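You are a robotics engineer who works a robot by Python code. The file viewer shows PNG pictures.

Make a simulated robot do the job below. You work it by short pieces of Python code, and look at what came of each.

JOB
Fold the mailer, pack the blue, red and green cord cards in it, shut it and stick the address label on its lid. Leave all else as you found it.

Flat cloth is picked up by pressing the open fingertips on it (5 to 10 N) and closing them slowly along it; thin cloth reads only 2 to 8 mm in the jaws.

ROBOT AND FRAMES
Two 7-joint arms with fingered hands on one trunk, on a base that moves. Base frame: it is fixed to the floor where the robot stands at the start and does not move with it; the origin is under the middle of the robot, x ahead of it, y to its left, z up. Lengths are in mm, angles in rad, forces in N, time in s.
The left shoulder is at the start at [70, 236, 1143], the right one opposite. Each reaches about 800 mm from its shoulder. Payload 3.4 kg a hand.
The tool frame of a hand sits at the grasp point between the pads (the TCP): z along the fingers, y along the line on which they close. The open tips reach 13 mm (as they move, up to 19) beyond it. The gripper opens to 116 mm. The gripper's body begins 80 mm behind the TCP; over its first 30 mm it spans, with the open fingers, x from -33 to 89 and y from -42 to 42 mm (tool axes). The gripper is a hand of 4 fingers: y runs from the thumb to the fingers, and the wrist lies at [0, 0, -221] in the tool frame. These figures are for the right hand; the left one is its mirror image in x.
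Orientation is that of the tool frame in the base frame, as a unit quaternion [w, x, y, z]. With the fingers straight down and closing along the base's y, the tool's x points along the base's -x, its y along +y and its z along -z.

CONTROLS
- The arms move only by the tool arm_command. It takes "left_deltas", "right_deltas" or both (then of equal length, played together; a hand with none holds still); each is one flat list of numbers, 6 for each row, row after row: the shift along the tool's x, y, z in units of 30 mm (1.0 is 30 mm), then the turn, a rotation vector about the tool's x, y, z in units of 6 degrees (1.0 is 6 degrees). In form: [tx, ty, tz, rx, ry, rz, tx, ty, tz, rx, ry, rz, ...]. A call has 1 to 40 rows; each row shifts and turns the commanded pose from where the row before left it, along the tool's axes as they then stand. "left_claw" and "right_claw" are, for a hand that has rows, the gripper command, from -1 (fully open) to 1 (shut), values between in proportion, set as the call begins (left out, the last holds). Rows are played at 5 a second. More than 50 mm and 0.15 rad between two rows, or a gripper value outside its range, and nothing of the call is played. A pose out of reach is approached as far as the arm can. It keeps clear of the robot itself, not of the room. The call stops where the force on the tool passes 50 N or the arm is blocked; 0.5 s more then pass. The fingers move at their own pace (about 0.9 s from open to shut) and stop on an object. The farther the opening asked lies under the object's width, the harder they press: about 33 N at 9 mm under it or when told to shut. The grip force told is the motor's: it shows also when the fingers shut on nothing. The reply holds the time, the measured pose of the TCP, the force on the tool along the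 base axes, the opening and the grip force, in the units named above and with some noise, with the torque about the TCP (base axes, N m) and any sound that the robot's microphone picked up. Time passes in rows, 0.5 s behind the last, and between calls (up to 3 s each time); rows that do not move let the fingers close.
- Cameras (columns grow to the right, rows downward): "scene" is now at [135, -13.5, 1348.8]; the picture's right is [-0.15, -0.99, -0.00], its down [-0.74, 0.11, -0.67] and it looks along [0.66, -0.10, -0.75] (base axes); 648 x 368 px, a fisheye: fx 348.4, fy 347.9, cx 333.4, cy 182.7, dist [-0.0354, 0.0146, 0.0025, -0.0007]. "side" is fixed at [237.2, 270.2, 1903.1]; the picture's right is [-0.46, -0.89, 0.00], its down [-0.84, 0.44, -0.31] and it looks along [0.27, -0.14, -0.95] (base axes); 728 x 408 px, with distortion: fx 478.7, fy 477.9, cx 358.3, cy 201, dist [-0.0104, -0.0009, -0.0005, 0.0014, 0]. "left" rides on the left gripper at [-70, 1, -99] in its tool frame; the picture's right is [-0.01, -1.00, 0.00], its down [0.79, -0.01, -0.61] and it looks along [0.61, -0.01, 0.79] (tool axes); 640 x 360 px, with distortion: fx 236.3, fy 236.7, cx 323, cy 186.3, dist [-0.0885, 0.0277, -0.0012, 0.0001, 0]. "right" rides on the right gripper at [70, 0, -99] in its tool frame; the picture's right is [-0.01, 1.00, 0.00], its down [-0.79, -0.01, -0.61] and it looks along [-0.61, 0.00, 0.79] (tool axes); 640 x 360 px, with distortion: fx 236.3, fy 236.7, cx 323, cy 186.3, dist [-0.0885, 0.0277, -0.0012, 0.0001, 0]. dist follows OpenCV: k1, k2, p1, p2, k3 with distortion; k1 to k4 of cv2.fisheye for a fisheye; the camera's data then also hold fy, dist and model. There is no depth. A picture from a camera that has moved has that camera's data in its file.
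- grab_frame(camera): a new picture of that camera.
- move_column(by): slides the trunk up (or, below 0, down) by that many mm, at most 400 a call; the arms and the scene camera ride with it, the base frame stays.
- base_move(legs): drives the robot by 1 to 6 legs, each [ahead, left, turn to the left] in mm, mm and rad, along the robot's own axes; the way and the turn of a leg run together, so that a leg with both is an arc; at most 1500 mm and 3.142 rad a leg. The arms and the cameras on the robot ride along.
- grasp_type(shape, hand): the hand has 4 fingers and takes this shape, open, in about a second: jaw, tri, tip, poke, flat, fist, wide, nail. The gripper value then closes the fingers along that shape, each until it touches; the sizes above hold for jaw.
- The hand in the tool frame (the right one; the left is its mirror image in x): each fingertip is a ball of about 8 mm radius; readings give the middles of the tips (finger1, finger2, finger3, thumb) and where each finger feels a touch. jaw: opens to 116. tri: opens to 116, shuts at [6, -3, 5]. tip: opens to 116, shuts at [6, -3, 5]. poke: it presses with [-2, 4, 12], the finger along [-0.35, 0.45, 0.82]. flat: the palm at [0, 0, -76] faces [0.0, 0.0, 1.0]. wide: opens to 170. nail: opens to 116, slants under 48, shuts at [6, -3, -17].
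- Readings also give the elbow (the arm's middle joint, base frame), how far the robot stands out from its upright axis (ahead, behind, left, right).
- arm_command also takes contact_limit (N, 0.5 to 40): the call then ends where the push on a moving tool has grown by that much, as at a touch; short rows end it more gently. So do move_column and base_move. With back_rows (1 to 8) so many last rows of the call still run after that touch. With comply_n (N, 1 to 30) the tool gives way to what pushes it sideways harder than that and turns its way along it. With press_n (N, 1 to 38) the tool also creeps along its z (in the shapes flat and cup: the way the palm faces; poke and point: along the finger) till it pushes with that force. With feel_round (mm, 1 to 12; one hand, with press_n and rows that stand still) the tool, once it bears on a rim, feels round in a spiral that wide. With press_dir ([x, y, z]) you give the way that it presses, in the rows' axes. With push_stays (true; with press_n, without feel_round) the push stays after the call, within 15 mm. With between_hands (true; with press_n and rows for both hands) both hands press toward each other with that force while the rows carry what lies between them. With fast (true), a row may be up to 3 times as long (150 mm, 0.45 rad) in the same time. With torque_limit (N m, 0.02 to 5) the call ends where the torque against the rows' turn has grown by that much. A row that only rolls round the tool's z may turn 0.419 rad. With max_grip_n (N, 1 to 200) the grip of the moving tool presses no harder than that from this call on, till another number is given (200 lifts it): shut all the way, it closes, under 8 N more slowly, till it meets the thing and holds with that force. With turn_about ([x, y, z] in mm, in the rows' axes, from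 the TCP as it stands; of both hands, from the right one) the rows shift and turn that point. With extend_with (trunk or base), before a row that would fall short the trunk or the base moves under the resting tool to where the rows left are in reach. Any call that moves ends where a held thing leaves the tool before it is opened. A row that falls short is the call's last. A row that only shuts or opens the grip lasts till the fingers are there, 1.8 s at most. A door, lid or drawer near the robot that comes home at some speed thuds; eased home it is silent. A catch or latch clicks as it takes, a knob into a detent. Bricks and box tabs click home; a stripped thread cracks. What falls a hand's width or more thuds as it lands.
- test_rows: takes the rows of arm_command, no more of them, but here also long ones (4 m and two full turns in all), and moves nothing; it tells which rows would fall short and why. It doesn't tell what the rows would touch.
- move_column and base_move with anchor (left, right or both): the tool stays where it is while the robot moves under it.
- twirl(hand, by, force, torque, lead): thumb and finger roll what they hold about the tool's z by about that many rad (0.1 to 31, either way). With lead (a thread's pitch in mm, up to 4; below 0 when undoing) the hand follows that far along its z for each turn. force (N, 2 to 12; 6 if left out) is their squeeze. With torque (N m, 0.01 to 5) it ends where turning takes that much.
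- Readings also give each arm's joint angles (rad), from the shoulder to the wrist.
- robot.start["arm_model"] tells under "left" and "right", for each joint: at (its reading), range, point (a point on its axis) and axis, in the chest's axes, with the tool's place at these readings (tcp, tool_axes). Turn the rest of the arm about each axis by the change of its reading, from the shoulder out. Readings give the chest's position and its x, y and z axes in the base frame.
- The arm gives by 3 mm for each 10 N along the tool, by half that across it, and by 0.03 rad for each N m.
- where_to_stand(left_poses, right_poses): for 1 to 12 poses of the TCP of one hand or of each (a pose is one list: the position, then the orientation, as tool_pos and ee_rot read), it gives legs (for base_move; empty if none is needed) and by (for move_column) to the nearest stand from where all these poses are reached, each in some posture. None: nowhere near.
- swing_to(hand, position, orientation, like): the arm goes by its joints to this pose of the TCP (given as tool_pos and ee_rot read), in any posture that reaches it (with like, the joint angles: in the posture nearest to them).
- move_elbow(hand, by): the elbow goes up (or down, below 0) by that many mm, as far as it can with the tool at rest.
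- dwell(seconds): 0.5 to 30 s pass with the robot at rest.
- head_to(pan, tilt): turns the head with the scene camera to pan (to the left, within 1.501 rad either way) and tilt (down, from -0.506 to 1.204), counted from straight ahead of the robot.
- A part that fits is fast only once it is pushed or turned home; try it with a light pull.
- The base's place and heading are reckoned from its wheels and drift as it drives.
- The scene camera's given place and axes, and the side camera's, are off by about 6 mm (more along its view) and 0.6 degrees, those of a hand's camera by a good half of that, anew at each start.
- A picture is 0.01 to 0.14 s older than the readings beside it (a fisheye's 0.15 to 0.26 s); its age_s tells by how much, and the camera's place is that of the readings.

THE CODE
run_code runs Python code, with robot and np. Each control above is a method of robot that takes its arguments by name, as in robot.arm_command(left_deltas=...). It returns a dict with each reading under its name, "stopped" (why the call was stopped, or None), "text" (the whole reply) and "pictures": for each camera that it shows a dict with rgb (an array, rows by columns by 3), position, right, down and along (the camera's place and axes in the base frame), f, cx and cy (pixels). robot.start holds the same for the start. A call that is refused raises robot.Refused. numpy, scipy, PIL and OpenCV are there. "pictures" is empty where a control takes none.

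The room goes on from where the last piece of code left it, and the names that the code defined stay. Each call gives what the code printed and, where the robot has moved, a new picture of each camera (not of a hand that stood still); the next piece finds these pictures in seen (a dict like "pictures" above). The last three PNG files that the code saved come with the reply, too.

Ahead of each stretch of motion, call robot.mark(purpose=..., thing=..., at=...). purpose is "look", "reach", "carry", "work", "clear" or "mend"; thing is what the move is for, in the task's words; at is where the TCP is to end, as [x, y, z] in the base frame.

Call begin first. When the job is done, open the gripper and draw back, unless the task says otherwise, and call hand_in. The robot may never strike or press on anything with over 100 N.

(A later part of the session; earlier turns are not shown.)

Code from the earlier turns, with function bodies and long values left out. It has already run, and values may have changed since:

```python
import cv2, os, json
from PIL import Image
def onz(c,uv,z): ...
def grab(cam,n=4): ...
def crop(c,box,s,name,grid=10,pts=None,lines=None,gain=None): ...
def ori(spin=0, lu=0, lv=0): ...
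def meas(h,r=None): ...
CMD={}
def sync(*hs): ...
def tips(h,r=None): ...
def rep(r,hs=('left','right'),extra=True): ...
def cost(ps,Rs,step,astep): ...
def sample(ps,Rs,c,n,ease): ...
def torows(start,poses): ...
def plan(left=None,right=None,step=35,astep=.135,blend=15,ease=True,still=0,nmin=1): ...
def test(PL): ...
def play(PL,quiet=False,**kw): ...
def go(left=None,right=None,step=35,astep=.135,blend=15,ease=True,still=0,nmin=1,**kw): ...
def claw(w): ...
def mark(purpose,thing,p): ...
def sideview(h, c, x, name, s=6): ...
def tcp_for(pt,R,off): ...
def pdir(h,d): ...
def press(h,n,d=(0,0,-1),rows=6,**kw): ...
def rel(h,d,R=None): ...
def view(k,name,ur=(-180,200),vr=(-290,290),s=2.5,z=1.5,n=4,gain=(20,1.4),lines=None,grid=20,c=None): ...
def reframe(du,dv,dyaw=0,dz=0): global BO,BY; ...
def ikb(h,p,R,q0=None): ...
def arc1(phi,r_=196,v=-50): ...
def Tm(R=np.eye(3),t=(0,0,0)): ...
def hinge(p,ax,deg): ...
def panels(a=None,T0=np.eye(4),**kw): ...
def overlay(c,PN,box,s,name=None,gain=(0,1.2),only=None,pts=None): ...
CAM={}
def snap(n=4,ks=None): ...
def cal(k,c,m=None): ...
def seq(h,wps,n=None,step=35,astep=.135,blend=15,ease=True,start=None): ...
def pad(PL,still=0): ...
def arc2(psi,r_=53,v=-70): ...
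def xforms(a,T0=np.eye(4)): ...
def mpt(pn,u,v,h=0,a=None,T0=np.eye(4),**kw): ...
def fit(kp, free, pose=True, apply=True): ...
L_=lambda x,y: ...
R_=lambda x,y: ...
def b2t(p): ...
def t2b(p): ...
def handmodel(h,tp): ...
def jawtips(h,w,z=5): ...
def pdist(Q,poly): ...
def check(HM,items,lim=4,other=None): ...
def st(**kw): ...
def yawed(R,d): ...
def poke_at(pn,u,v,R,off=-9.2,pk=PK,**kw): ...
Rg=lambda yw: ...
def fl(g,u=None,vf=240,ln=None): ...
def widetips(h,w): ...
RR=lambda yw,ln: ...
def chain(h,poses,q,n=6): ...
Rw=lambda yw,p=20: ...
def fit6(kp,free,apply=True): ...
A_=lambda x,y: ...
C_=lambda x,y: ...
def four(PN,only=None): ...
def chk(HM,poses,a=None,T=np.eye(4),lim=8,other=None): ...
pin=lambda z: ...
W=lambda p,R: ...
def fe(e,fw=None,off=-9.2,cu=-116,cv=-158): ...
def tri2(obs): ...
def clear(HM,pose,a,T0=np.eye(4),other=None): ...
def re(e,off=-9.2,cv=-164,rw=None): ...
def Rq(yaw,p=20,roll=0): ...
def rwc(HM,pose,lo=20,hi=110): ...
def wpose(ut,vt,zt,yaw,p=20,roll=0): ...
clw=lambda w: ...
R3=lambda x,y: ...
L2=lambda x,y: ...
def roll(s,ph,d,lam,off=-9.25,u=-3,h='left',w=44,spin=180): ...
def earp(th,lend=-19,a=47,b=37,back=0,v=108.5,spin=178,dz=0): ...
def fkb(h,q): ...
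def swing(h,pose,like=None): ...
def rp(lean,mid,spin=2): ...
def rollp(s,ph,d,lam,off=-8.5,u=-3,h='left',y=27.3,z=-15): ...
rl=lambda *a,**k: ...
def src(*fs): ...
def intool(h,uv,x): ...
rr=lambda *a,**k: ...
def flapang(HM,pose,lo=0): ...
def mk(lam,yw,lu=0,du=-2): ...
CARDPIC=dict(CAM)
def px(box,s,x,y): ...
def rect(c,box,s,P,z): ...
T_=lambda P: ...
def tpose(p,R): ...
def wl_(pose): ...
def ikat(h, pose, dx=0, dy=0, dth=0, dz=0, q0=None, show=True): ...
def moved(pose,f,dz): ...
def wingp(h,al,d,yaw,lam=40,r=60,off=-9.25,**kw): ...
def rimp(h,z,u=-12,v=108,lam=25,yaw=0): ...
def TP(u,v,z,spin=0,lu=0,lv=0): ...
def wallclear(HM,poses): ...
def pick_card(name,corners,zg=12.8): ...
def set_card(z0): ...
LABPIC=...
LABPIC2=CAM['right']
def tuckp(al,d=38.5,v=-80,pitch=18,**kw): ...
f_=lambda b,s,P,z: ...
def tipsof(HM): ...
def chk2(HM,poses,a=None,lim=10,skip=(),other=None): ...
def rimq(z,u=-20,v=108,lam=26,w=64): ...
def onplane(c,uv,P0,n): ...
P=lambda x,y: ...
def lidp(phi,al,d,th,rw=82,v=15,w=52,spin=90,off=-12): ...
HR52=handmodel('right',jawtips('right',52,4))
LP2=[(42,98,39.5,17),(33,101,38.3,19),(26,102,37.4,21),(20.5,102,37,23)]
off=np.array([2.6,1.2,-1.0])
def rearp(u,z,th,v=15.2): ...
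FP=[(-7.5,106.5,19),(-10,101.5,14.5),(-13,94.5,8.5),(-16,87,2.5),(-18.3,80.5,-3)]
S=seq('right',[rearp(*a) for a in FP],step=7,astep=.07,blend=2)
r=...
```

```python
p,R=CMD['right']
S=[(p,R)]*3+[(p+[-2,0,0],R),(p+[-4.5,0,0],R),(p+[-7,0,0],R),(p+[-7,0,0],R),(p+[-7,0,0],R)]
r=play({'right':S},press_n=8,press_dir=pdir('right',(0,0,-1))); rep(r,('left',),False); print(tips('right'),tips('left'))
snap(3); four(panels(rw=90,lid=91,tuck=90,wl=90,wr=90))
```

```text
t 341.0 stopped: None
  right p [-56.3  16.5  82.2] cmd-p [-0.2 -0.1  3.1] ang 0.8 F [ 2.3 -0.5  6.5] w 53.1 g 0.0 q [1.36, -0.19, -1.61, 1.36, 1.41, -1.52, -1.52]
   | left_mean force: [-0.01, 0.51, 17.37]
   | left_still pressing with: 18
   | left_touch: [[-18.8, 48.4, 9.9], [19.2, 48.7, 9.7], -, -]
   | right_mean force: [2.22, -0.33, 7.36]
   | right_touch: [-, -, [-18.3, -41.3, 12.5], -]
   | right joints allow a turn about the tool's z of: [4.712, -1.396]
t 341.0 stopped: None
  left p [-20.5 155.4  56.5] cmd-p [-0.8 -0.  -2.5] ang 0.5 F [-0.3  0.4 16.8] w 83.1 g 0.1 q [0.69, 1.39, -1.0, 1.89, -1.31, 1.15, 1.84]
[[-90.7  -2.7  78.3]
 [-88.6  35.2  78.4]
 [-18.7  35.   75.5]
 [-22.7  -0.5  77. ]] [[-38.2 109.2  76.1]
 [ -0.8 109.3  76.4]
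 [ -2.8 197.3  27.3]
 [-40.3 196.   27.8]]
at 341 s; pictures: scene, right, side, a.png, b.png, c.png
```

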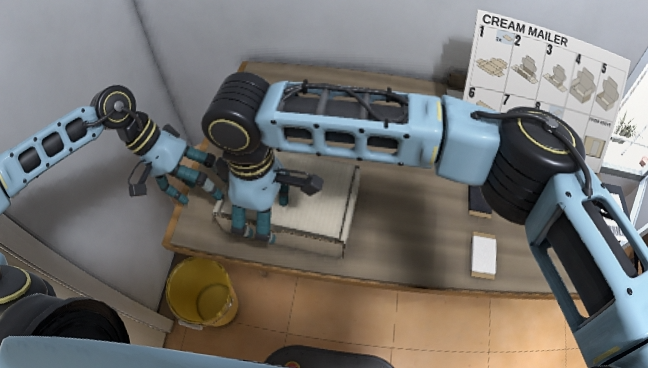

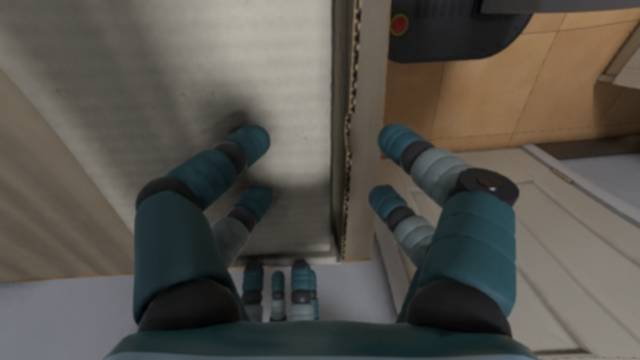

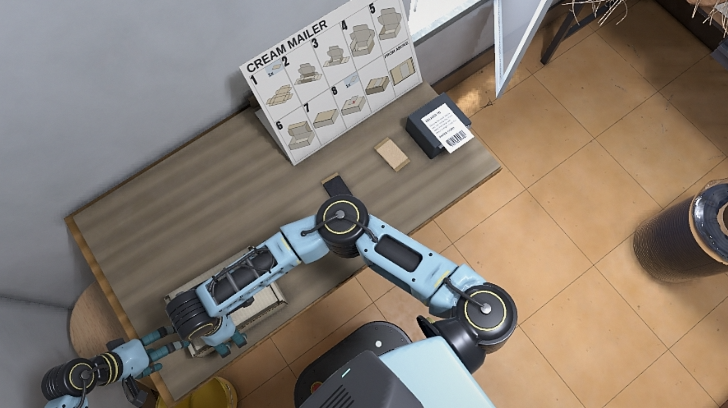

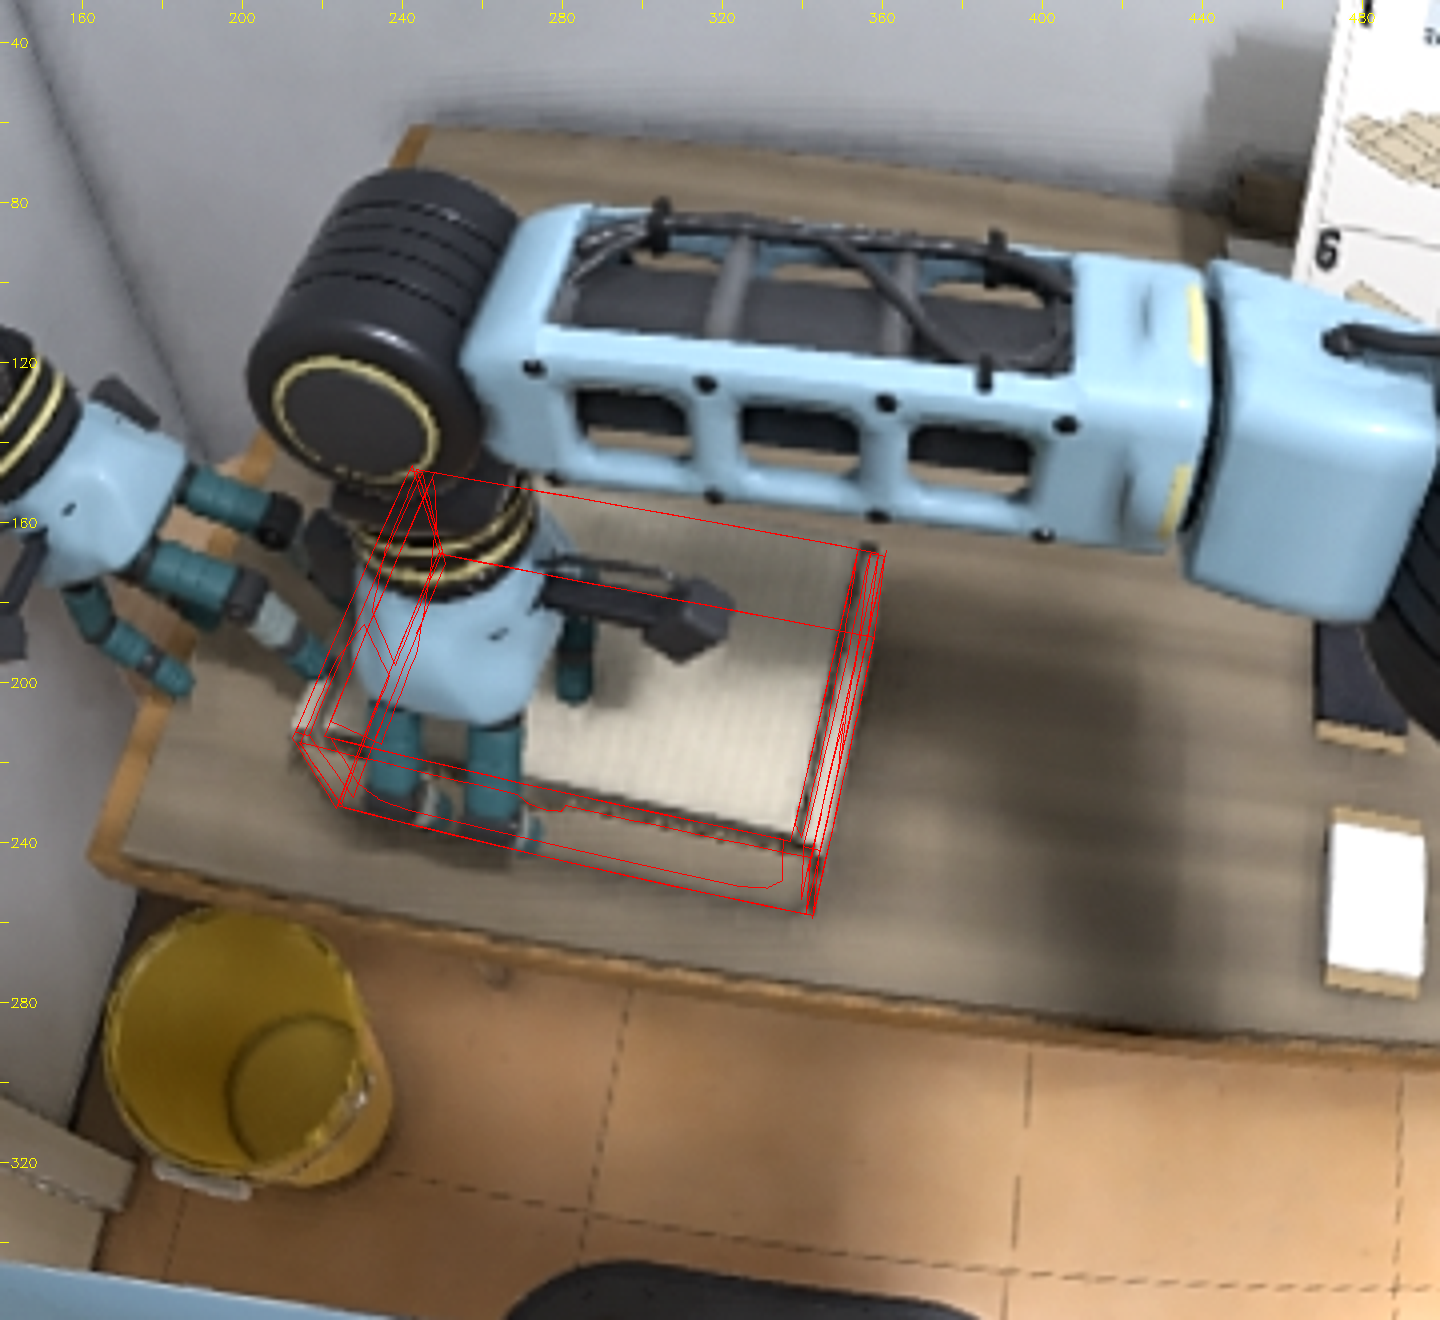

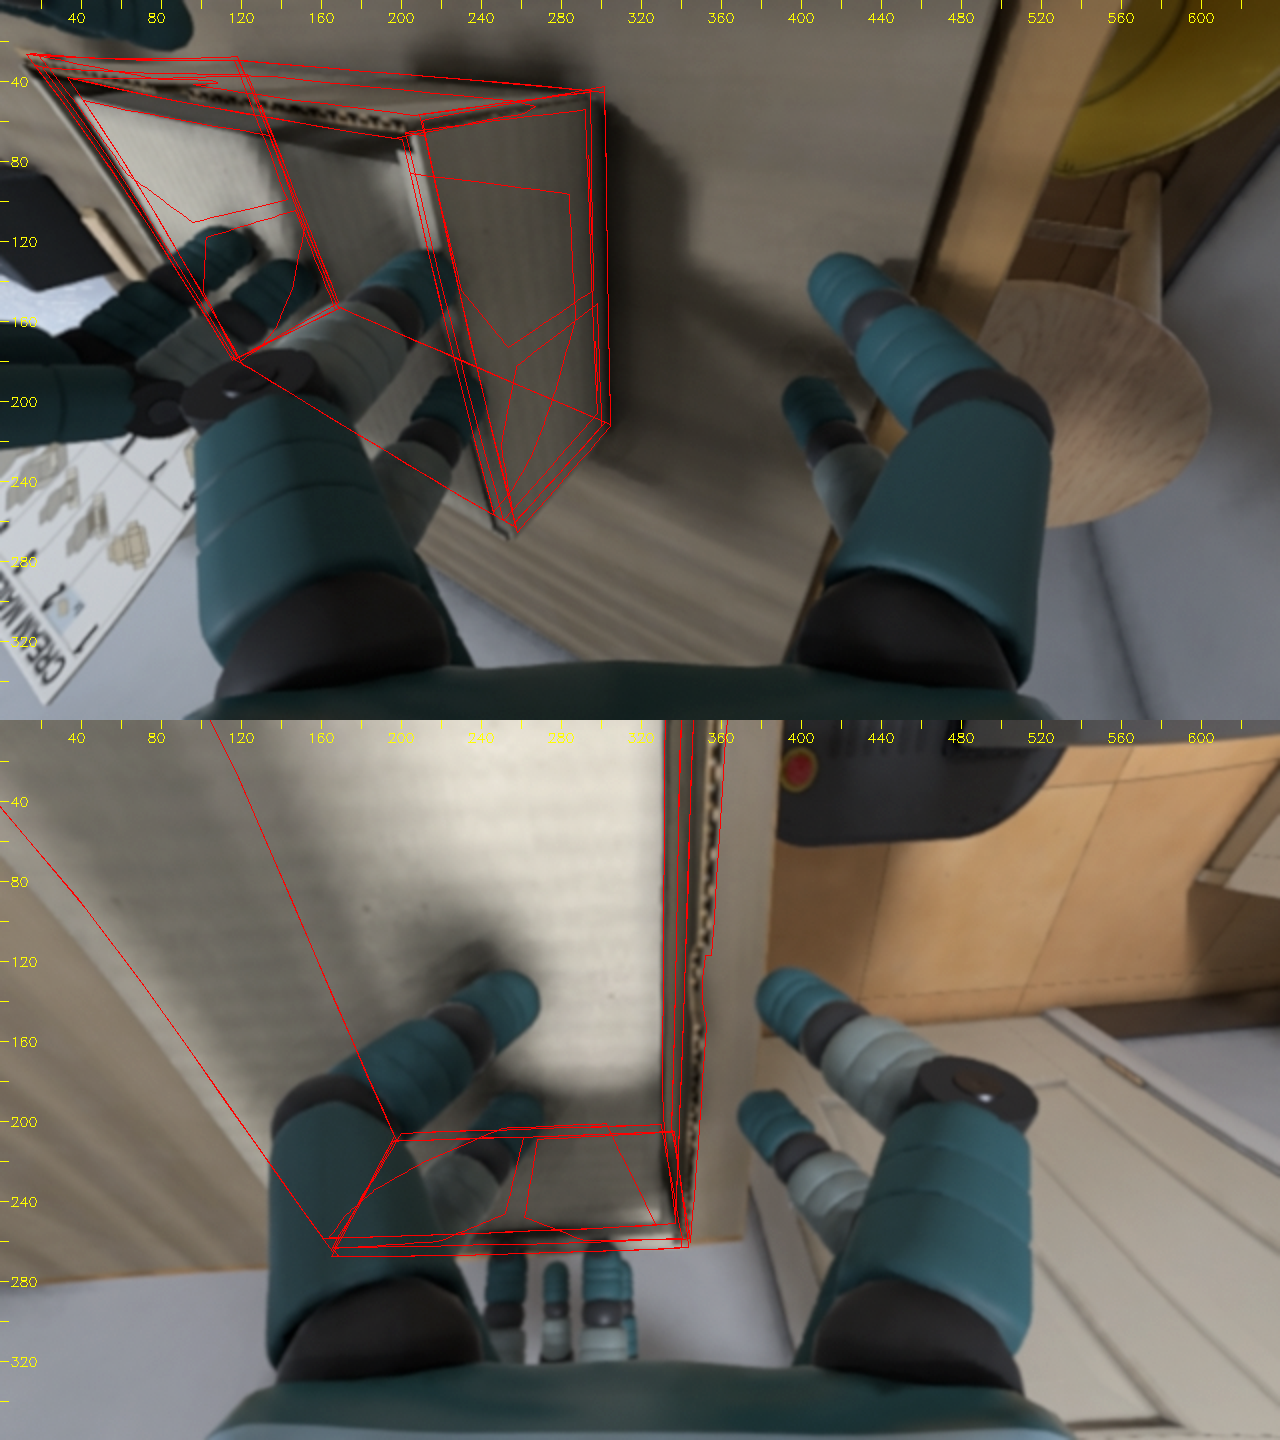

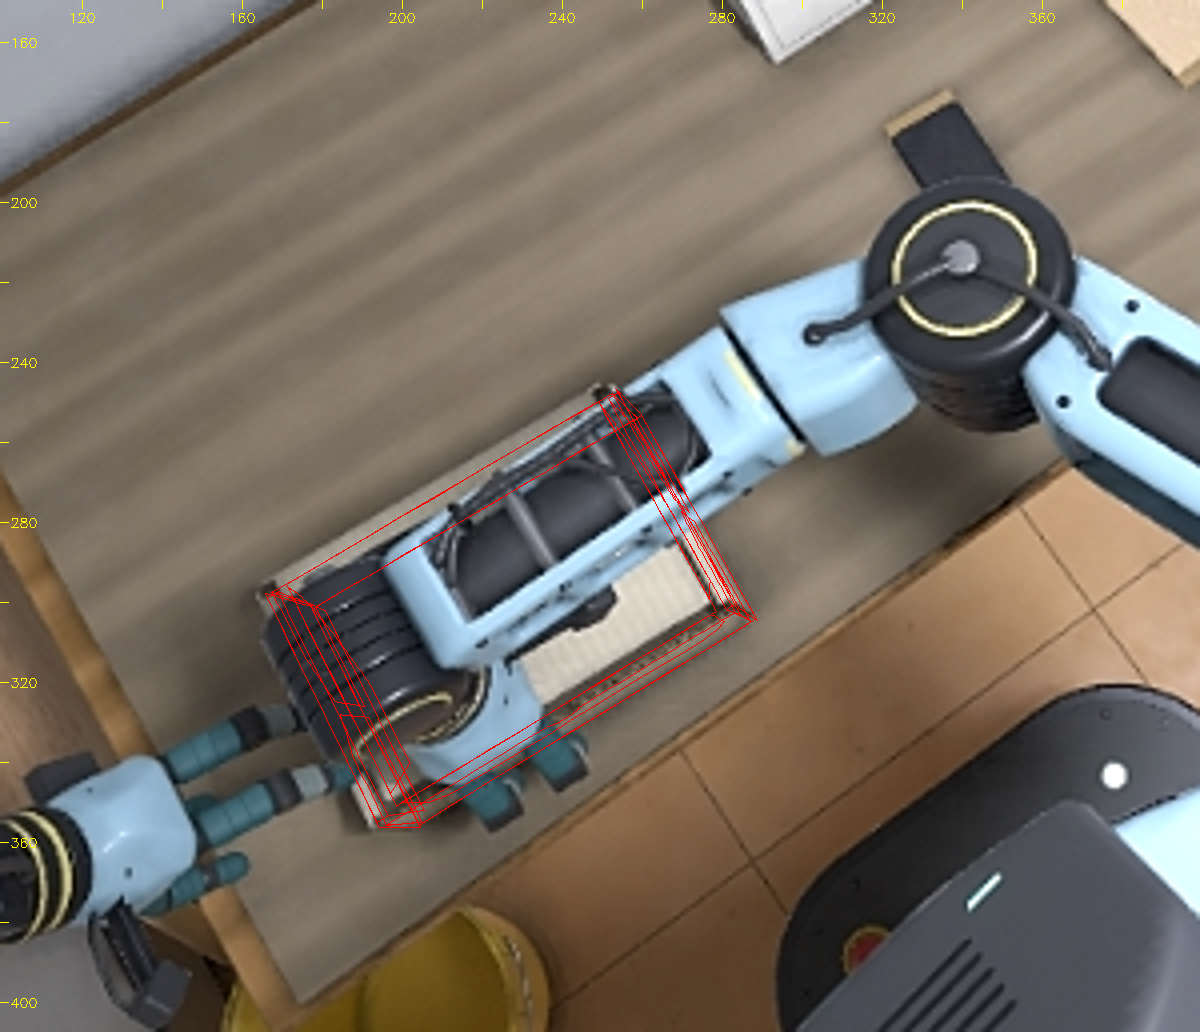

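```python
p,R=CMD['right']
S=[(p+[-x,0,0],R) for x in (2,5,8,10,10,10)]
r=play({'right':S},press_n=10,press_dir=pdir('right',(0,0,-1))); rep(r,('left',),False); print(tips('right'),tips('left'))
snap(3); four(panels(rw=90,lid=91,tuck=90,wl=90,wr=90),only=['lid','fw','rw'])
```

```text
t 342.6 stopped: None
  right p [-67.1  16.4  80.5] cmd-p [0.8 0.1 1.7] ang 0.3 F [ 3.3 -0.9 11.4] w 51.5 g 0.0 q [1.36, -0.18, -1.61, 1.4, 1.4, -1.52, -1.48]
   | left_mean force: [0.13, 0.73, 17.33]
   | left_still pressing with: 18
   | left_touch: [[-18.8, 48.4, 10.3], [18.8, 49.3, 10.3], -, -]
   | right_mean force: [3.26, 0.08, 9.26]
   | right_touch: [-, -, [-17.0, -36.1, 12.2], -]
   | right joints allow a turn about the tool's z of: [4.538, -1.396]
t 342.6 stopped: None
  left p [-20.6 155.4  56.6] cmd-p [-0.7 -0.  -2.6] ang 0.4 F [ 0.6  1.2 17.4] w 83.3 g 0.1 q [0.69, 1.39, -1.0, 1.89, -1.31, 1.15, 1.85]
[[-101.5   -2.8   76.4]
 [ -99.4   35.1   76.7]
 [ -34.1   35.4   74.6]
 [ -33.5   -0.5   75.4]] [[-38.3 109.1  76.1]
 [ -0.9 109.3  76.4]
 [ -2.9 197.4  27.5]
 [-40.4 196.1  28. ]]
at 343 s; pictures: scene, right, side, a.png, b.png, c.png
```

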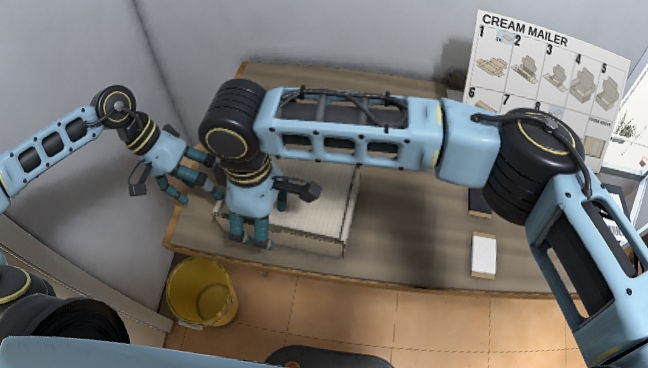

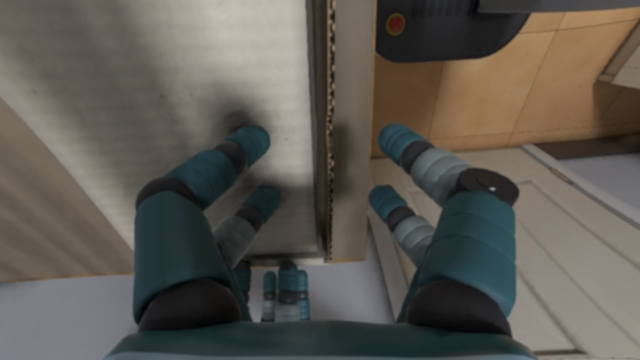

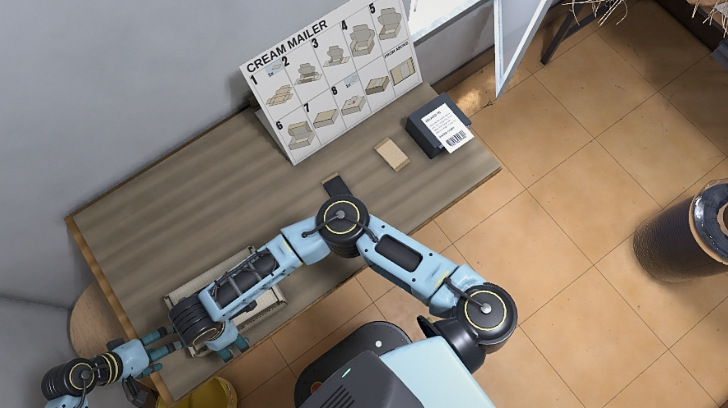

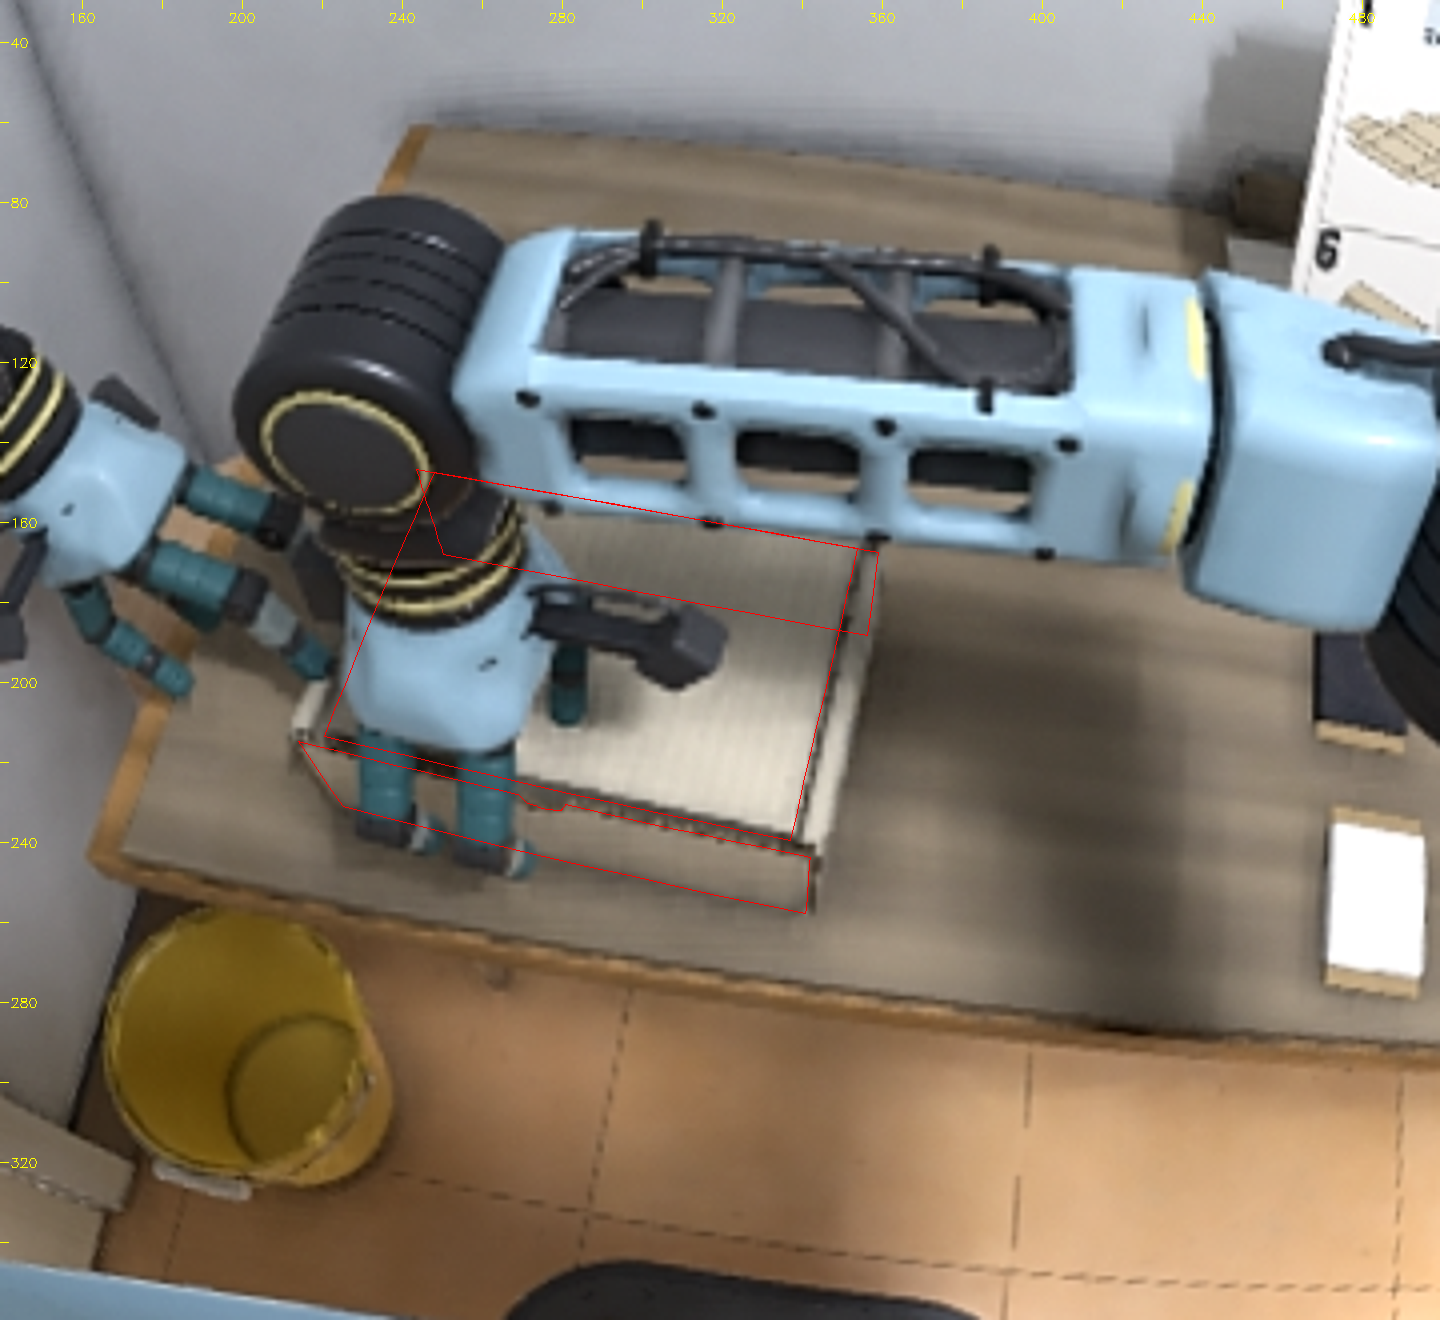

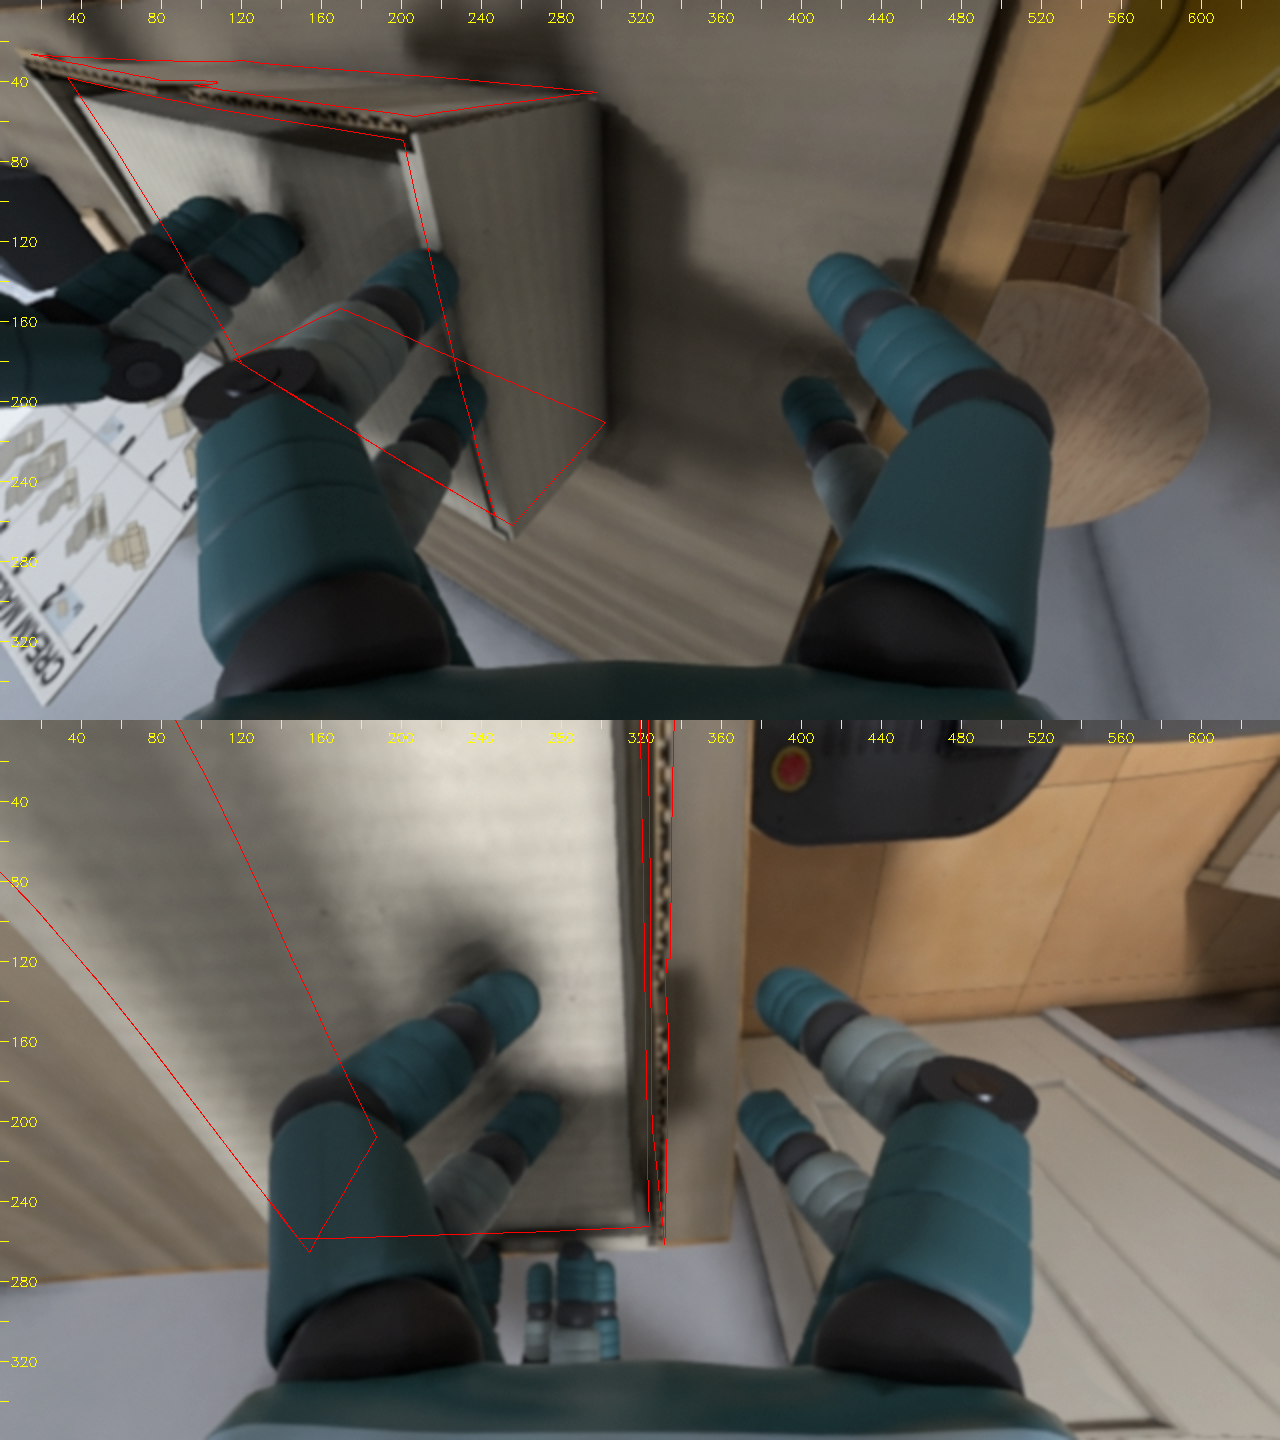

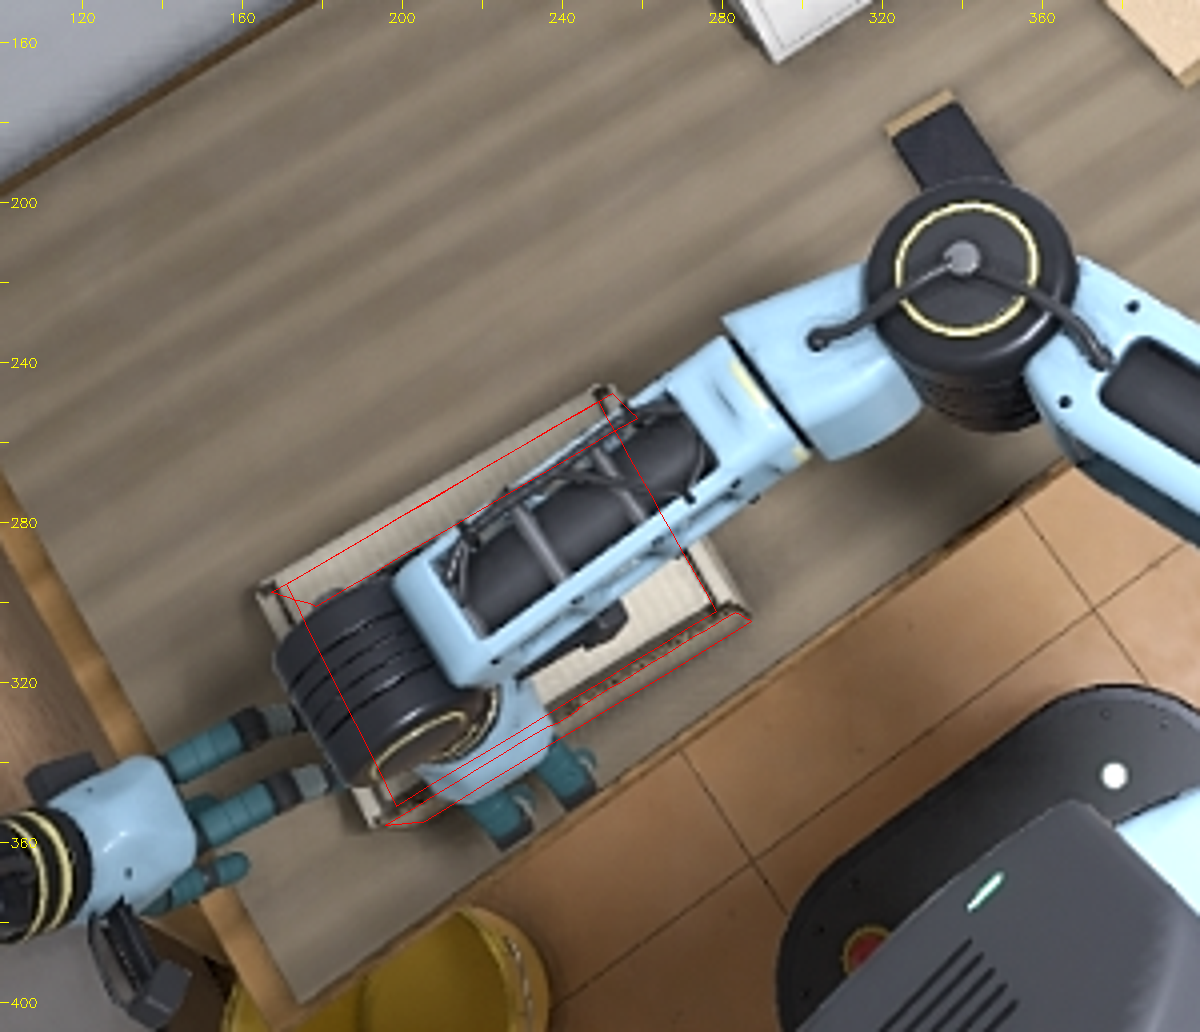

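```python
snap(6,['side'])
a=crop(CAM['side'],(395,80,495,170),10,None,gain=(0,1.0)); Image.fromarray(a).save('a.png')
b=crop(LABPIC2,(0,120,260,360),5,None,gain=(0,1.0)); Image.fromarray(b).save('b.png')
c_=crop(CAM['side'],(280,20,430,150),8,None,gain=(0,1.0)); Image.fromarray(c_).save('c.png')
print(LABPIC.keys(), T_(LABPIC2['position']), T_(LABPIC['right']['position']))
```

```text
dict_keys(['scene', 'side', 'left', 'right']) [-166.8 -494.3  113.7] [-165.6 -496.1  152.2]
at 343 s; pictures: a.png, b.png, c.png
```

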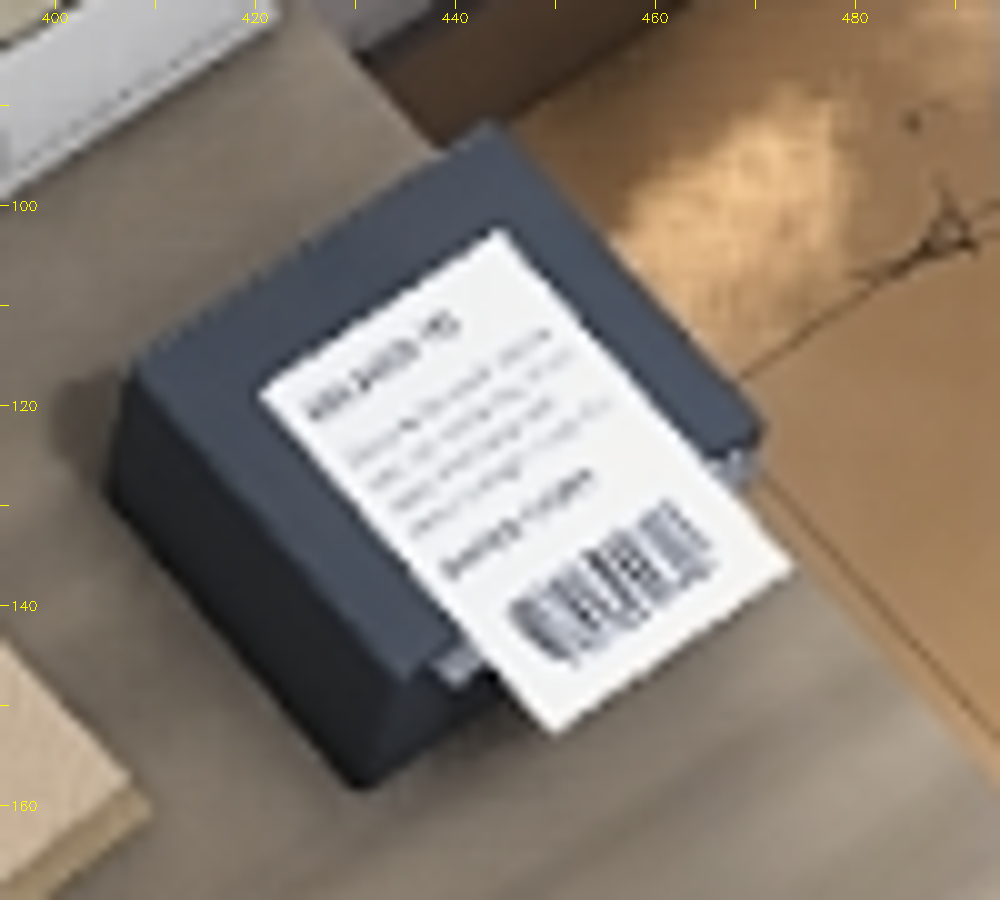

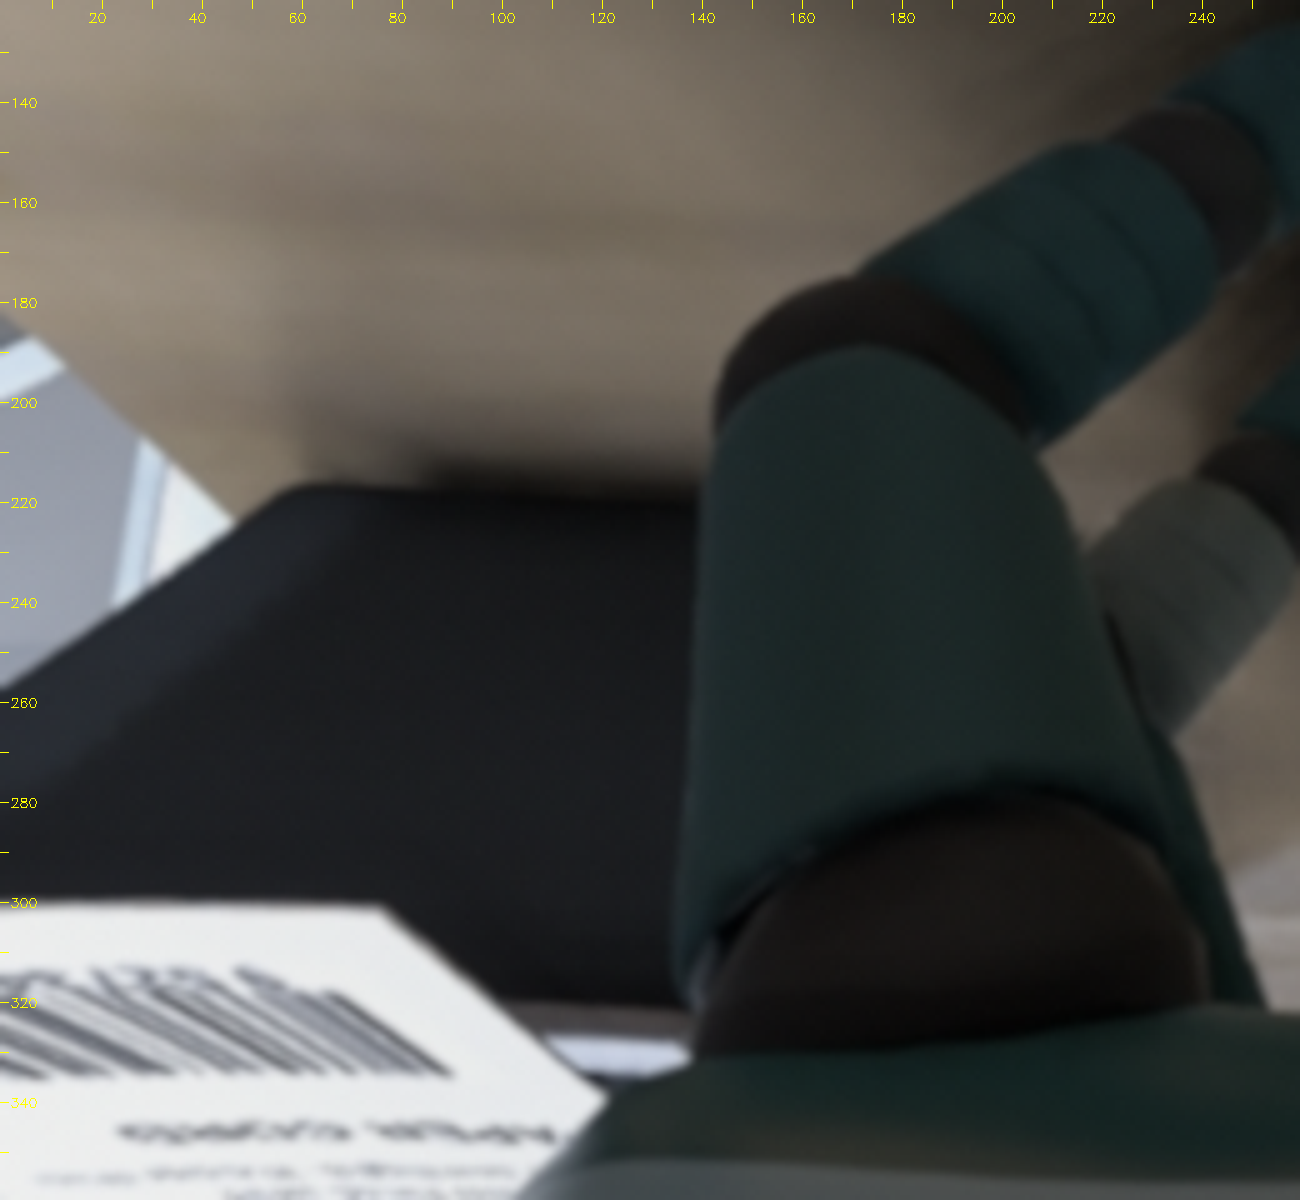

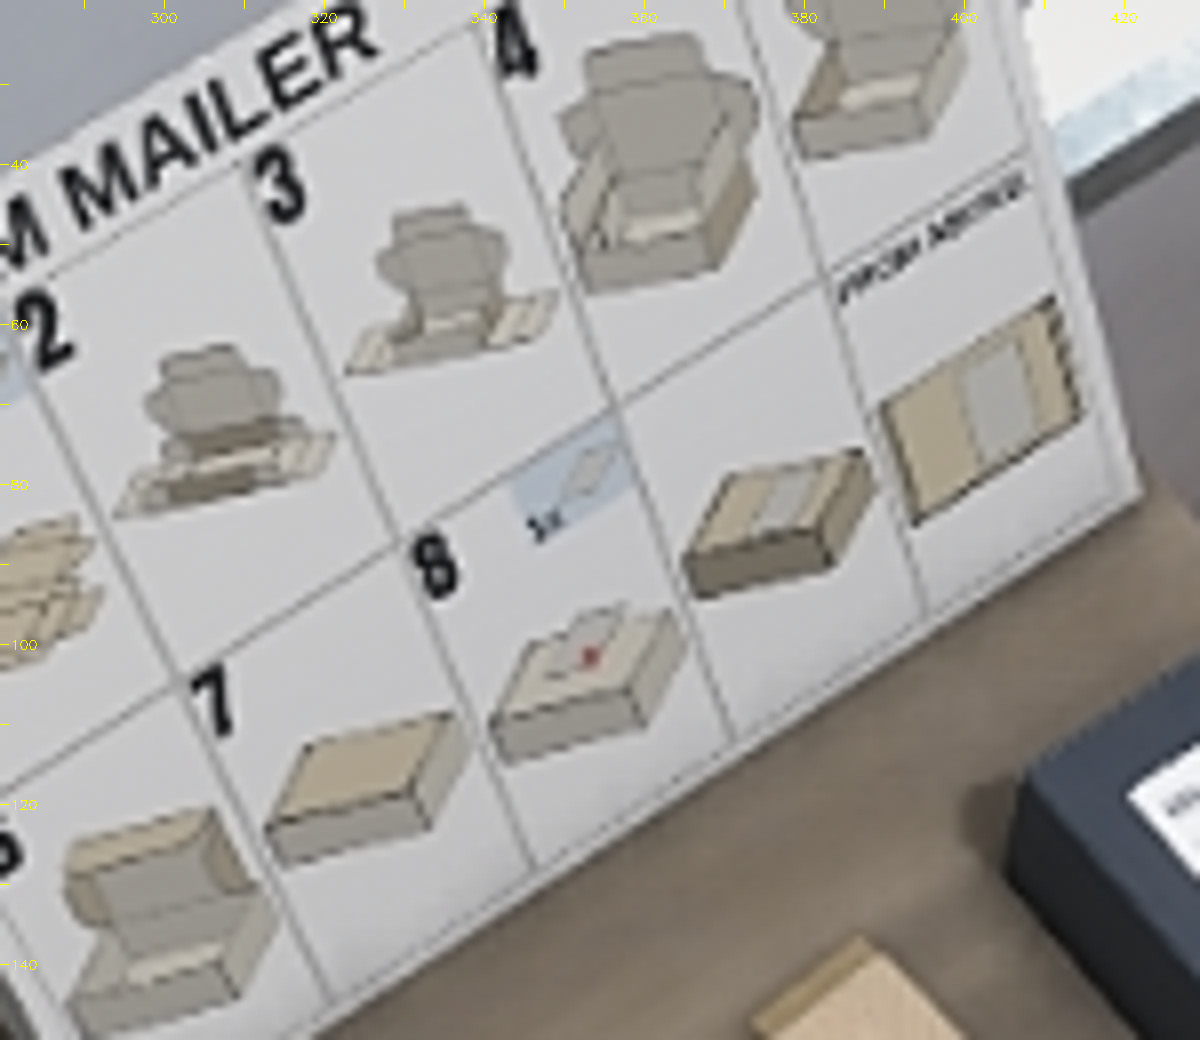

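```python
H=cv2.getPerspectiveTransform(np.float32([(880,402),(1055,297),(1082,415),(915,527)]),np.float32([(73,112),(73,-112),(-73,-112),(-73,112)]))
print(cv2.perspectiveTransform(np.float32([[(962,378),(1022,340),(1040,428),(980,466)]]),H)[0])
print(CARDPIC['scene']['rgb'].shape)
a=crop(CARDPIC['scene'],(440,0,648,200),6,None,gain=(0,1.0)); Image.fromarray(a).save('a.png')
c_=crop(CAM['side'],(380,48,424,92),24,None,gain=(40,1.5)); Image.fromarray(c_).save('c.png')
b=crop(LABPIC['right'],(0,120,260,360),5,None,gain=(0,1.2)); Image.fromarray(b).save('b.png')
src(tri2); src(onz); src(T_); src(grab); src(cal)
```

```text
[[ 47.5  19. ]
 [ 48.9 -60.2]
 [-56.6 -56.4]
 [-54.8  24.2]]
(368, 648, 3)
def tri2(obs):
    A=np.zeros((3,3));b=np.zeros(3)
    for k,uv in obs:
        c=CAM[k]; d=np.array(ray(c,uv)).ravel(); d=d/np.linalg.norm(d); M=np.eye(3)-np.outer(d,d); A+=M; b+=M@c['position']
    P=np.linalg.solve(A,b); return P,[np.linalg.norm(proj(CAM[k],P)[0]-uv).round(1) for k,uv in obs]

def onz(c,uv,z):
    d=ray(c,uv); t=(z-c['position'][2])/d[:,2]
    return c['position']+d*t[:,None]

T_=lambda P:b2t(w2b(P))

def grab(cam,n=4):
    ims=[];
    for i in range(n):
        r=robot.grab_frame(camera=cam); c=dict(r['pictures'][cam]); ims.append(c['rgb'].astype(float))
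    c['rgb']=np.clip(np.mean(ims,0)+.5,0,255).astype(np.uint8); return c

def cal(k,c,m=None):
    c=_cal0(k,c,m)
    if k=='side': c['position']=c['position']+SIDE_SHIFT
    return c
at 343 s; pictures: a.png, c.png, b.png
```

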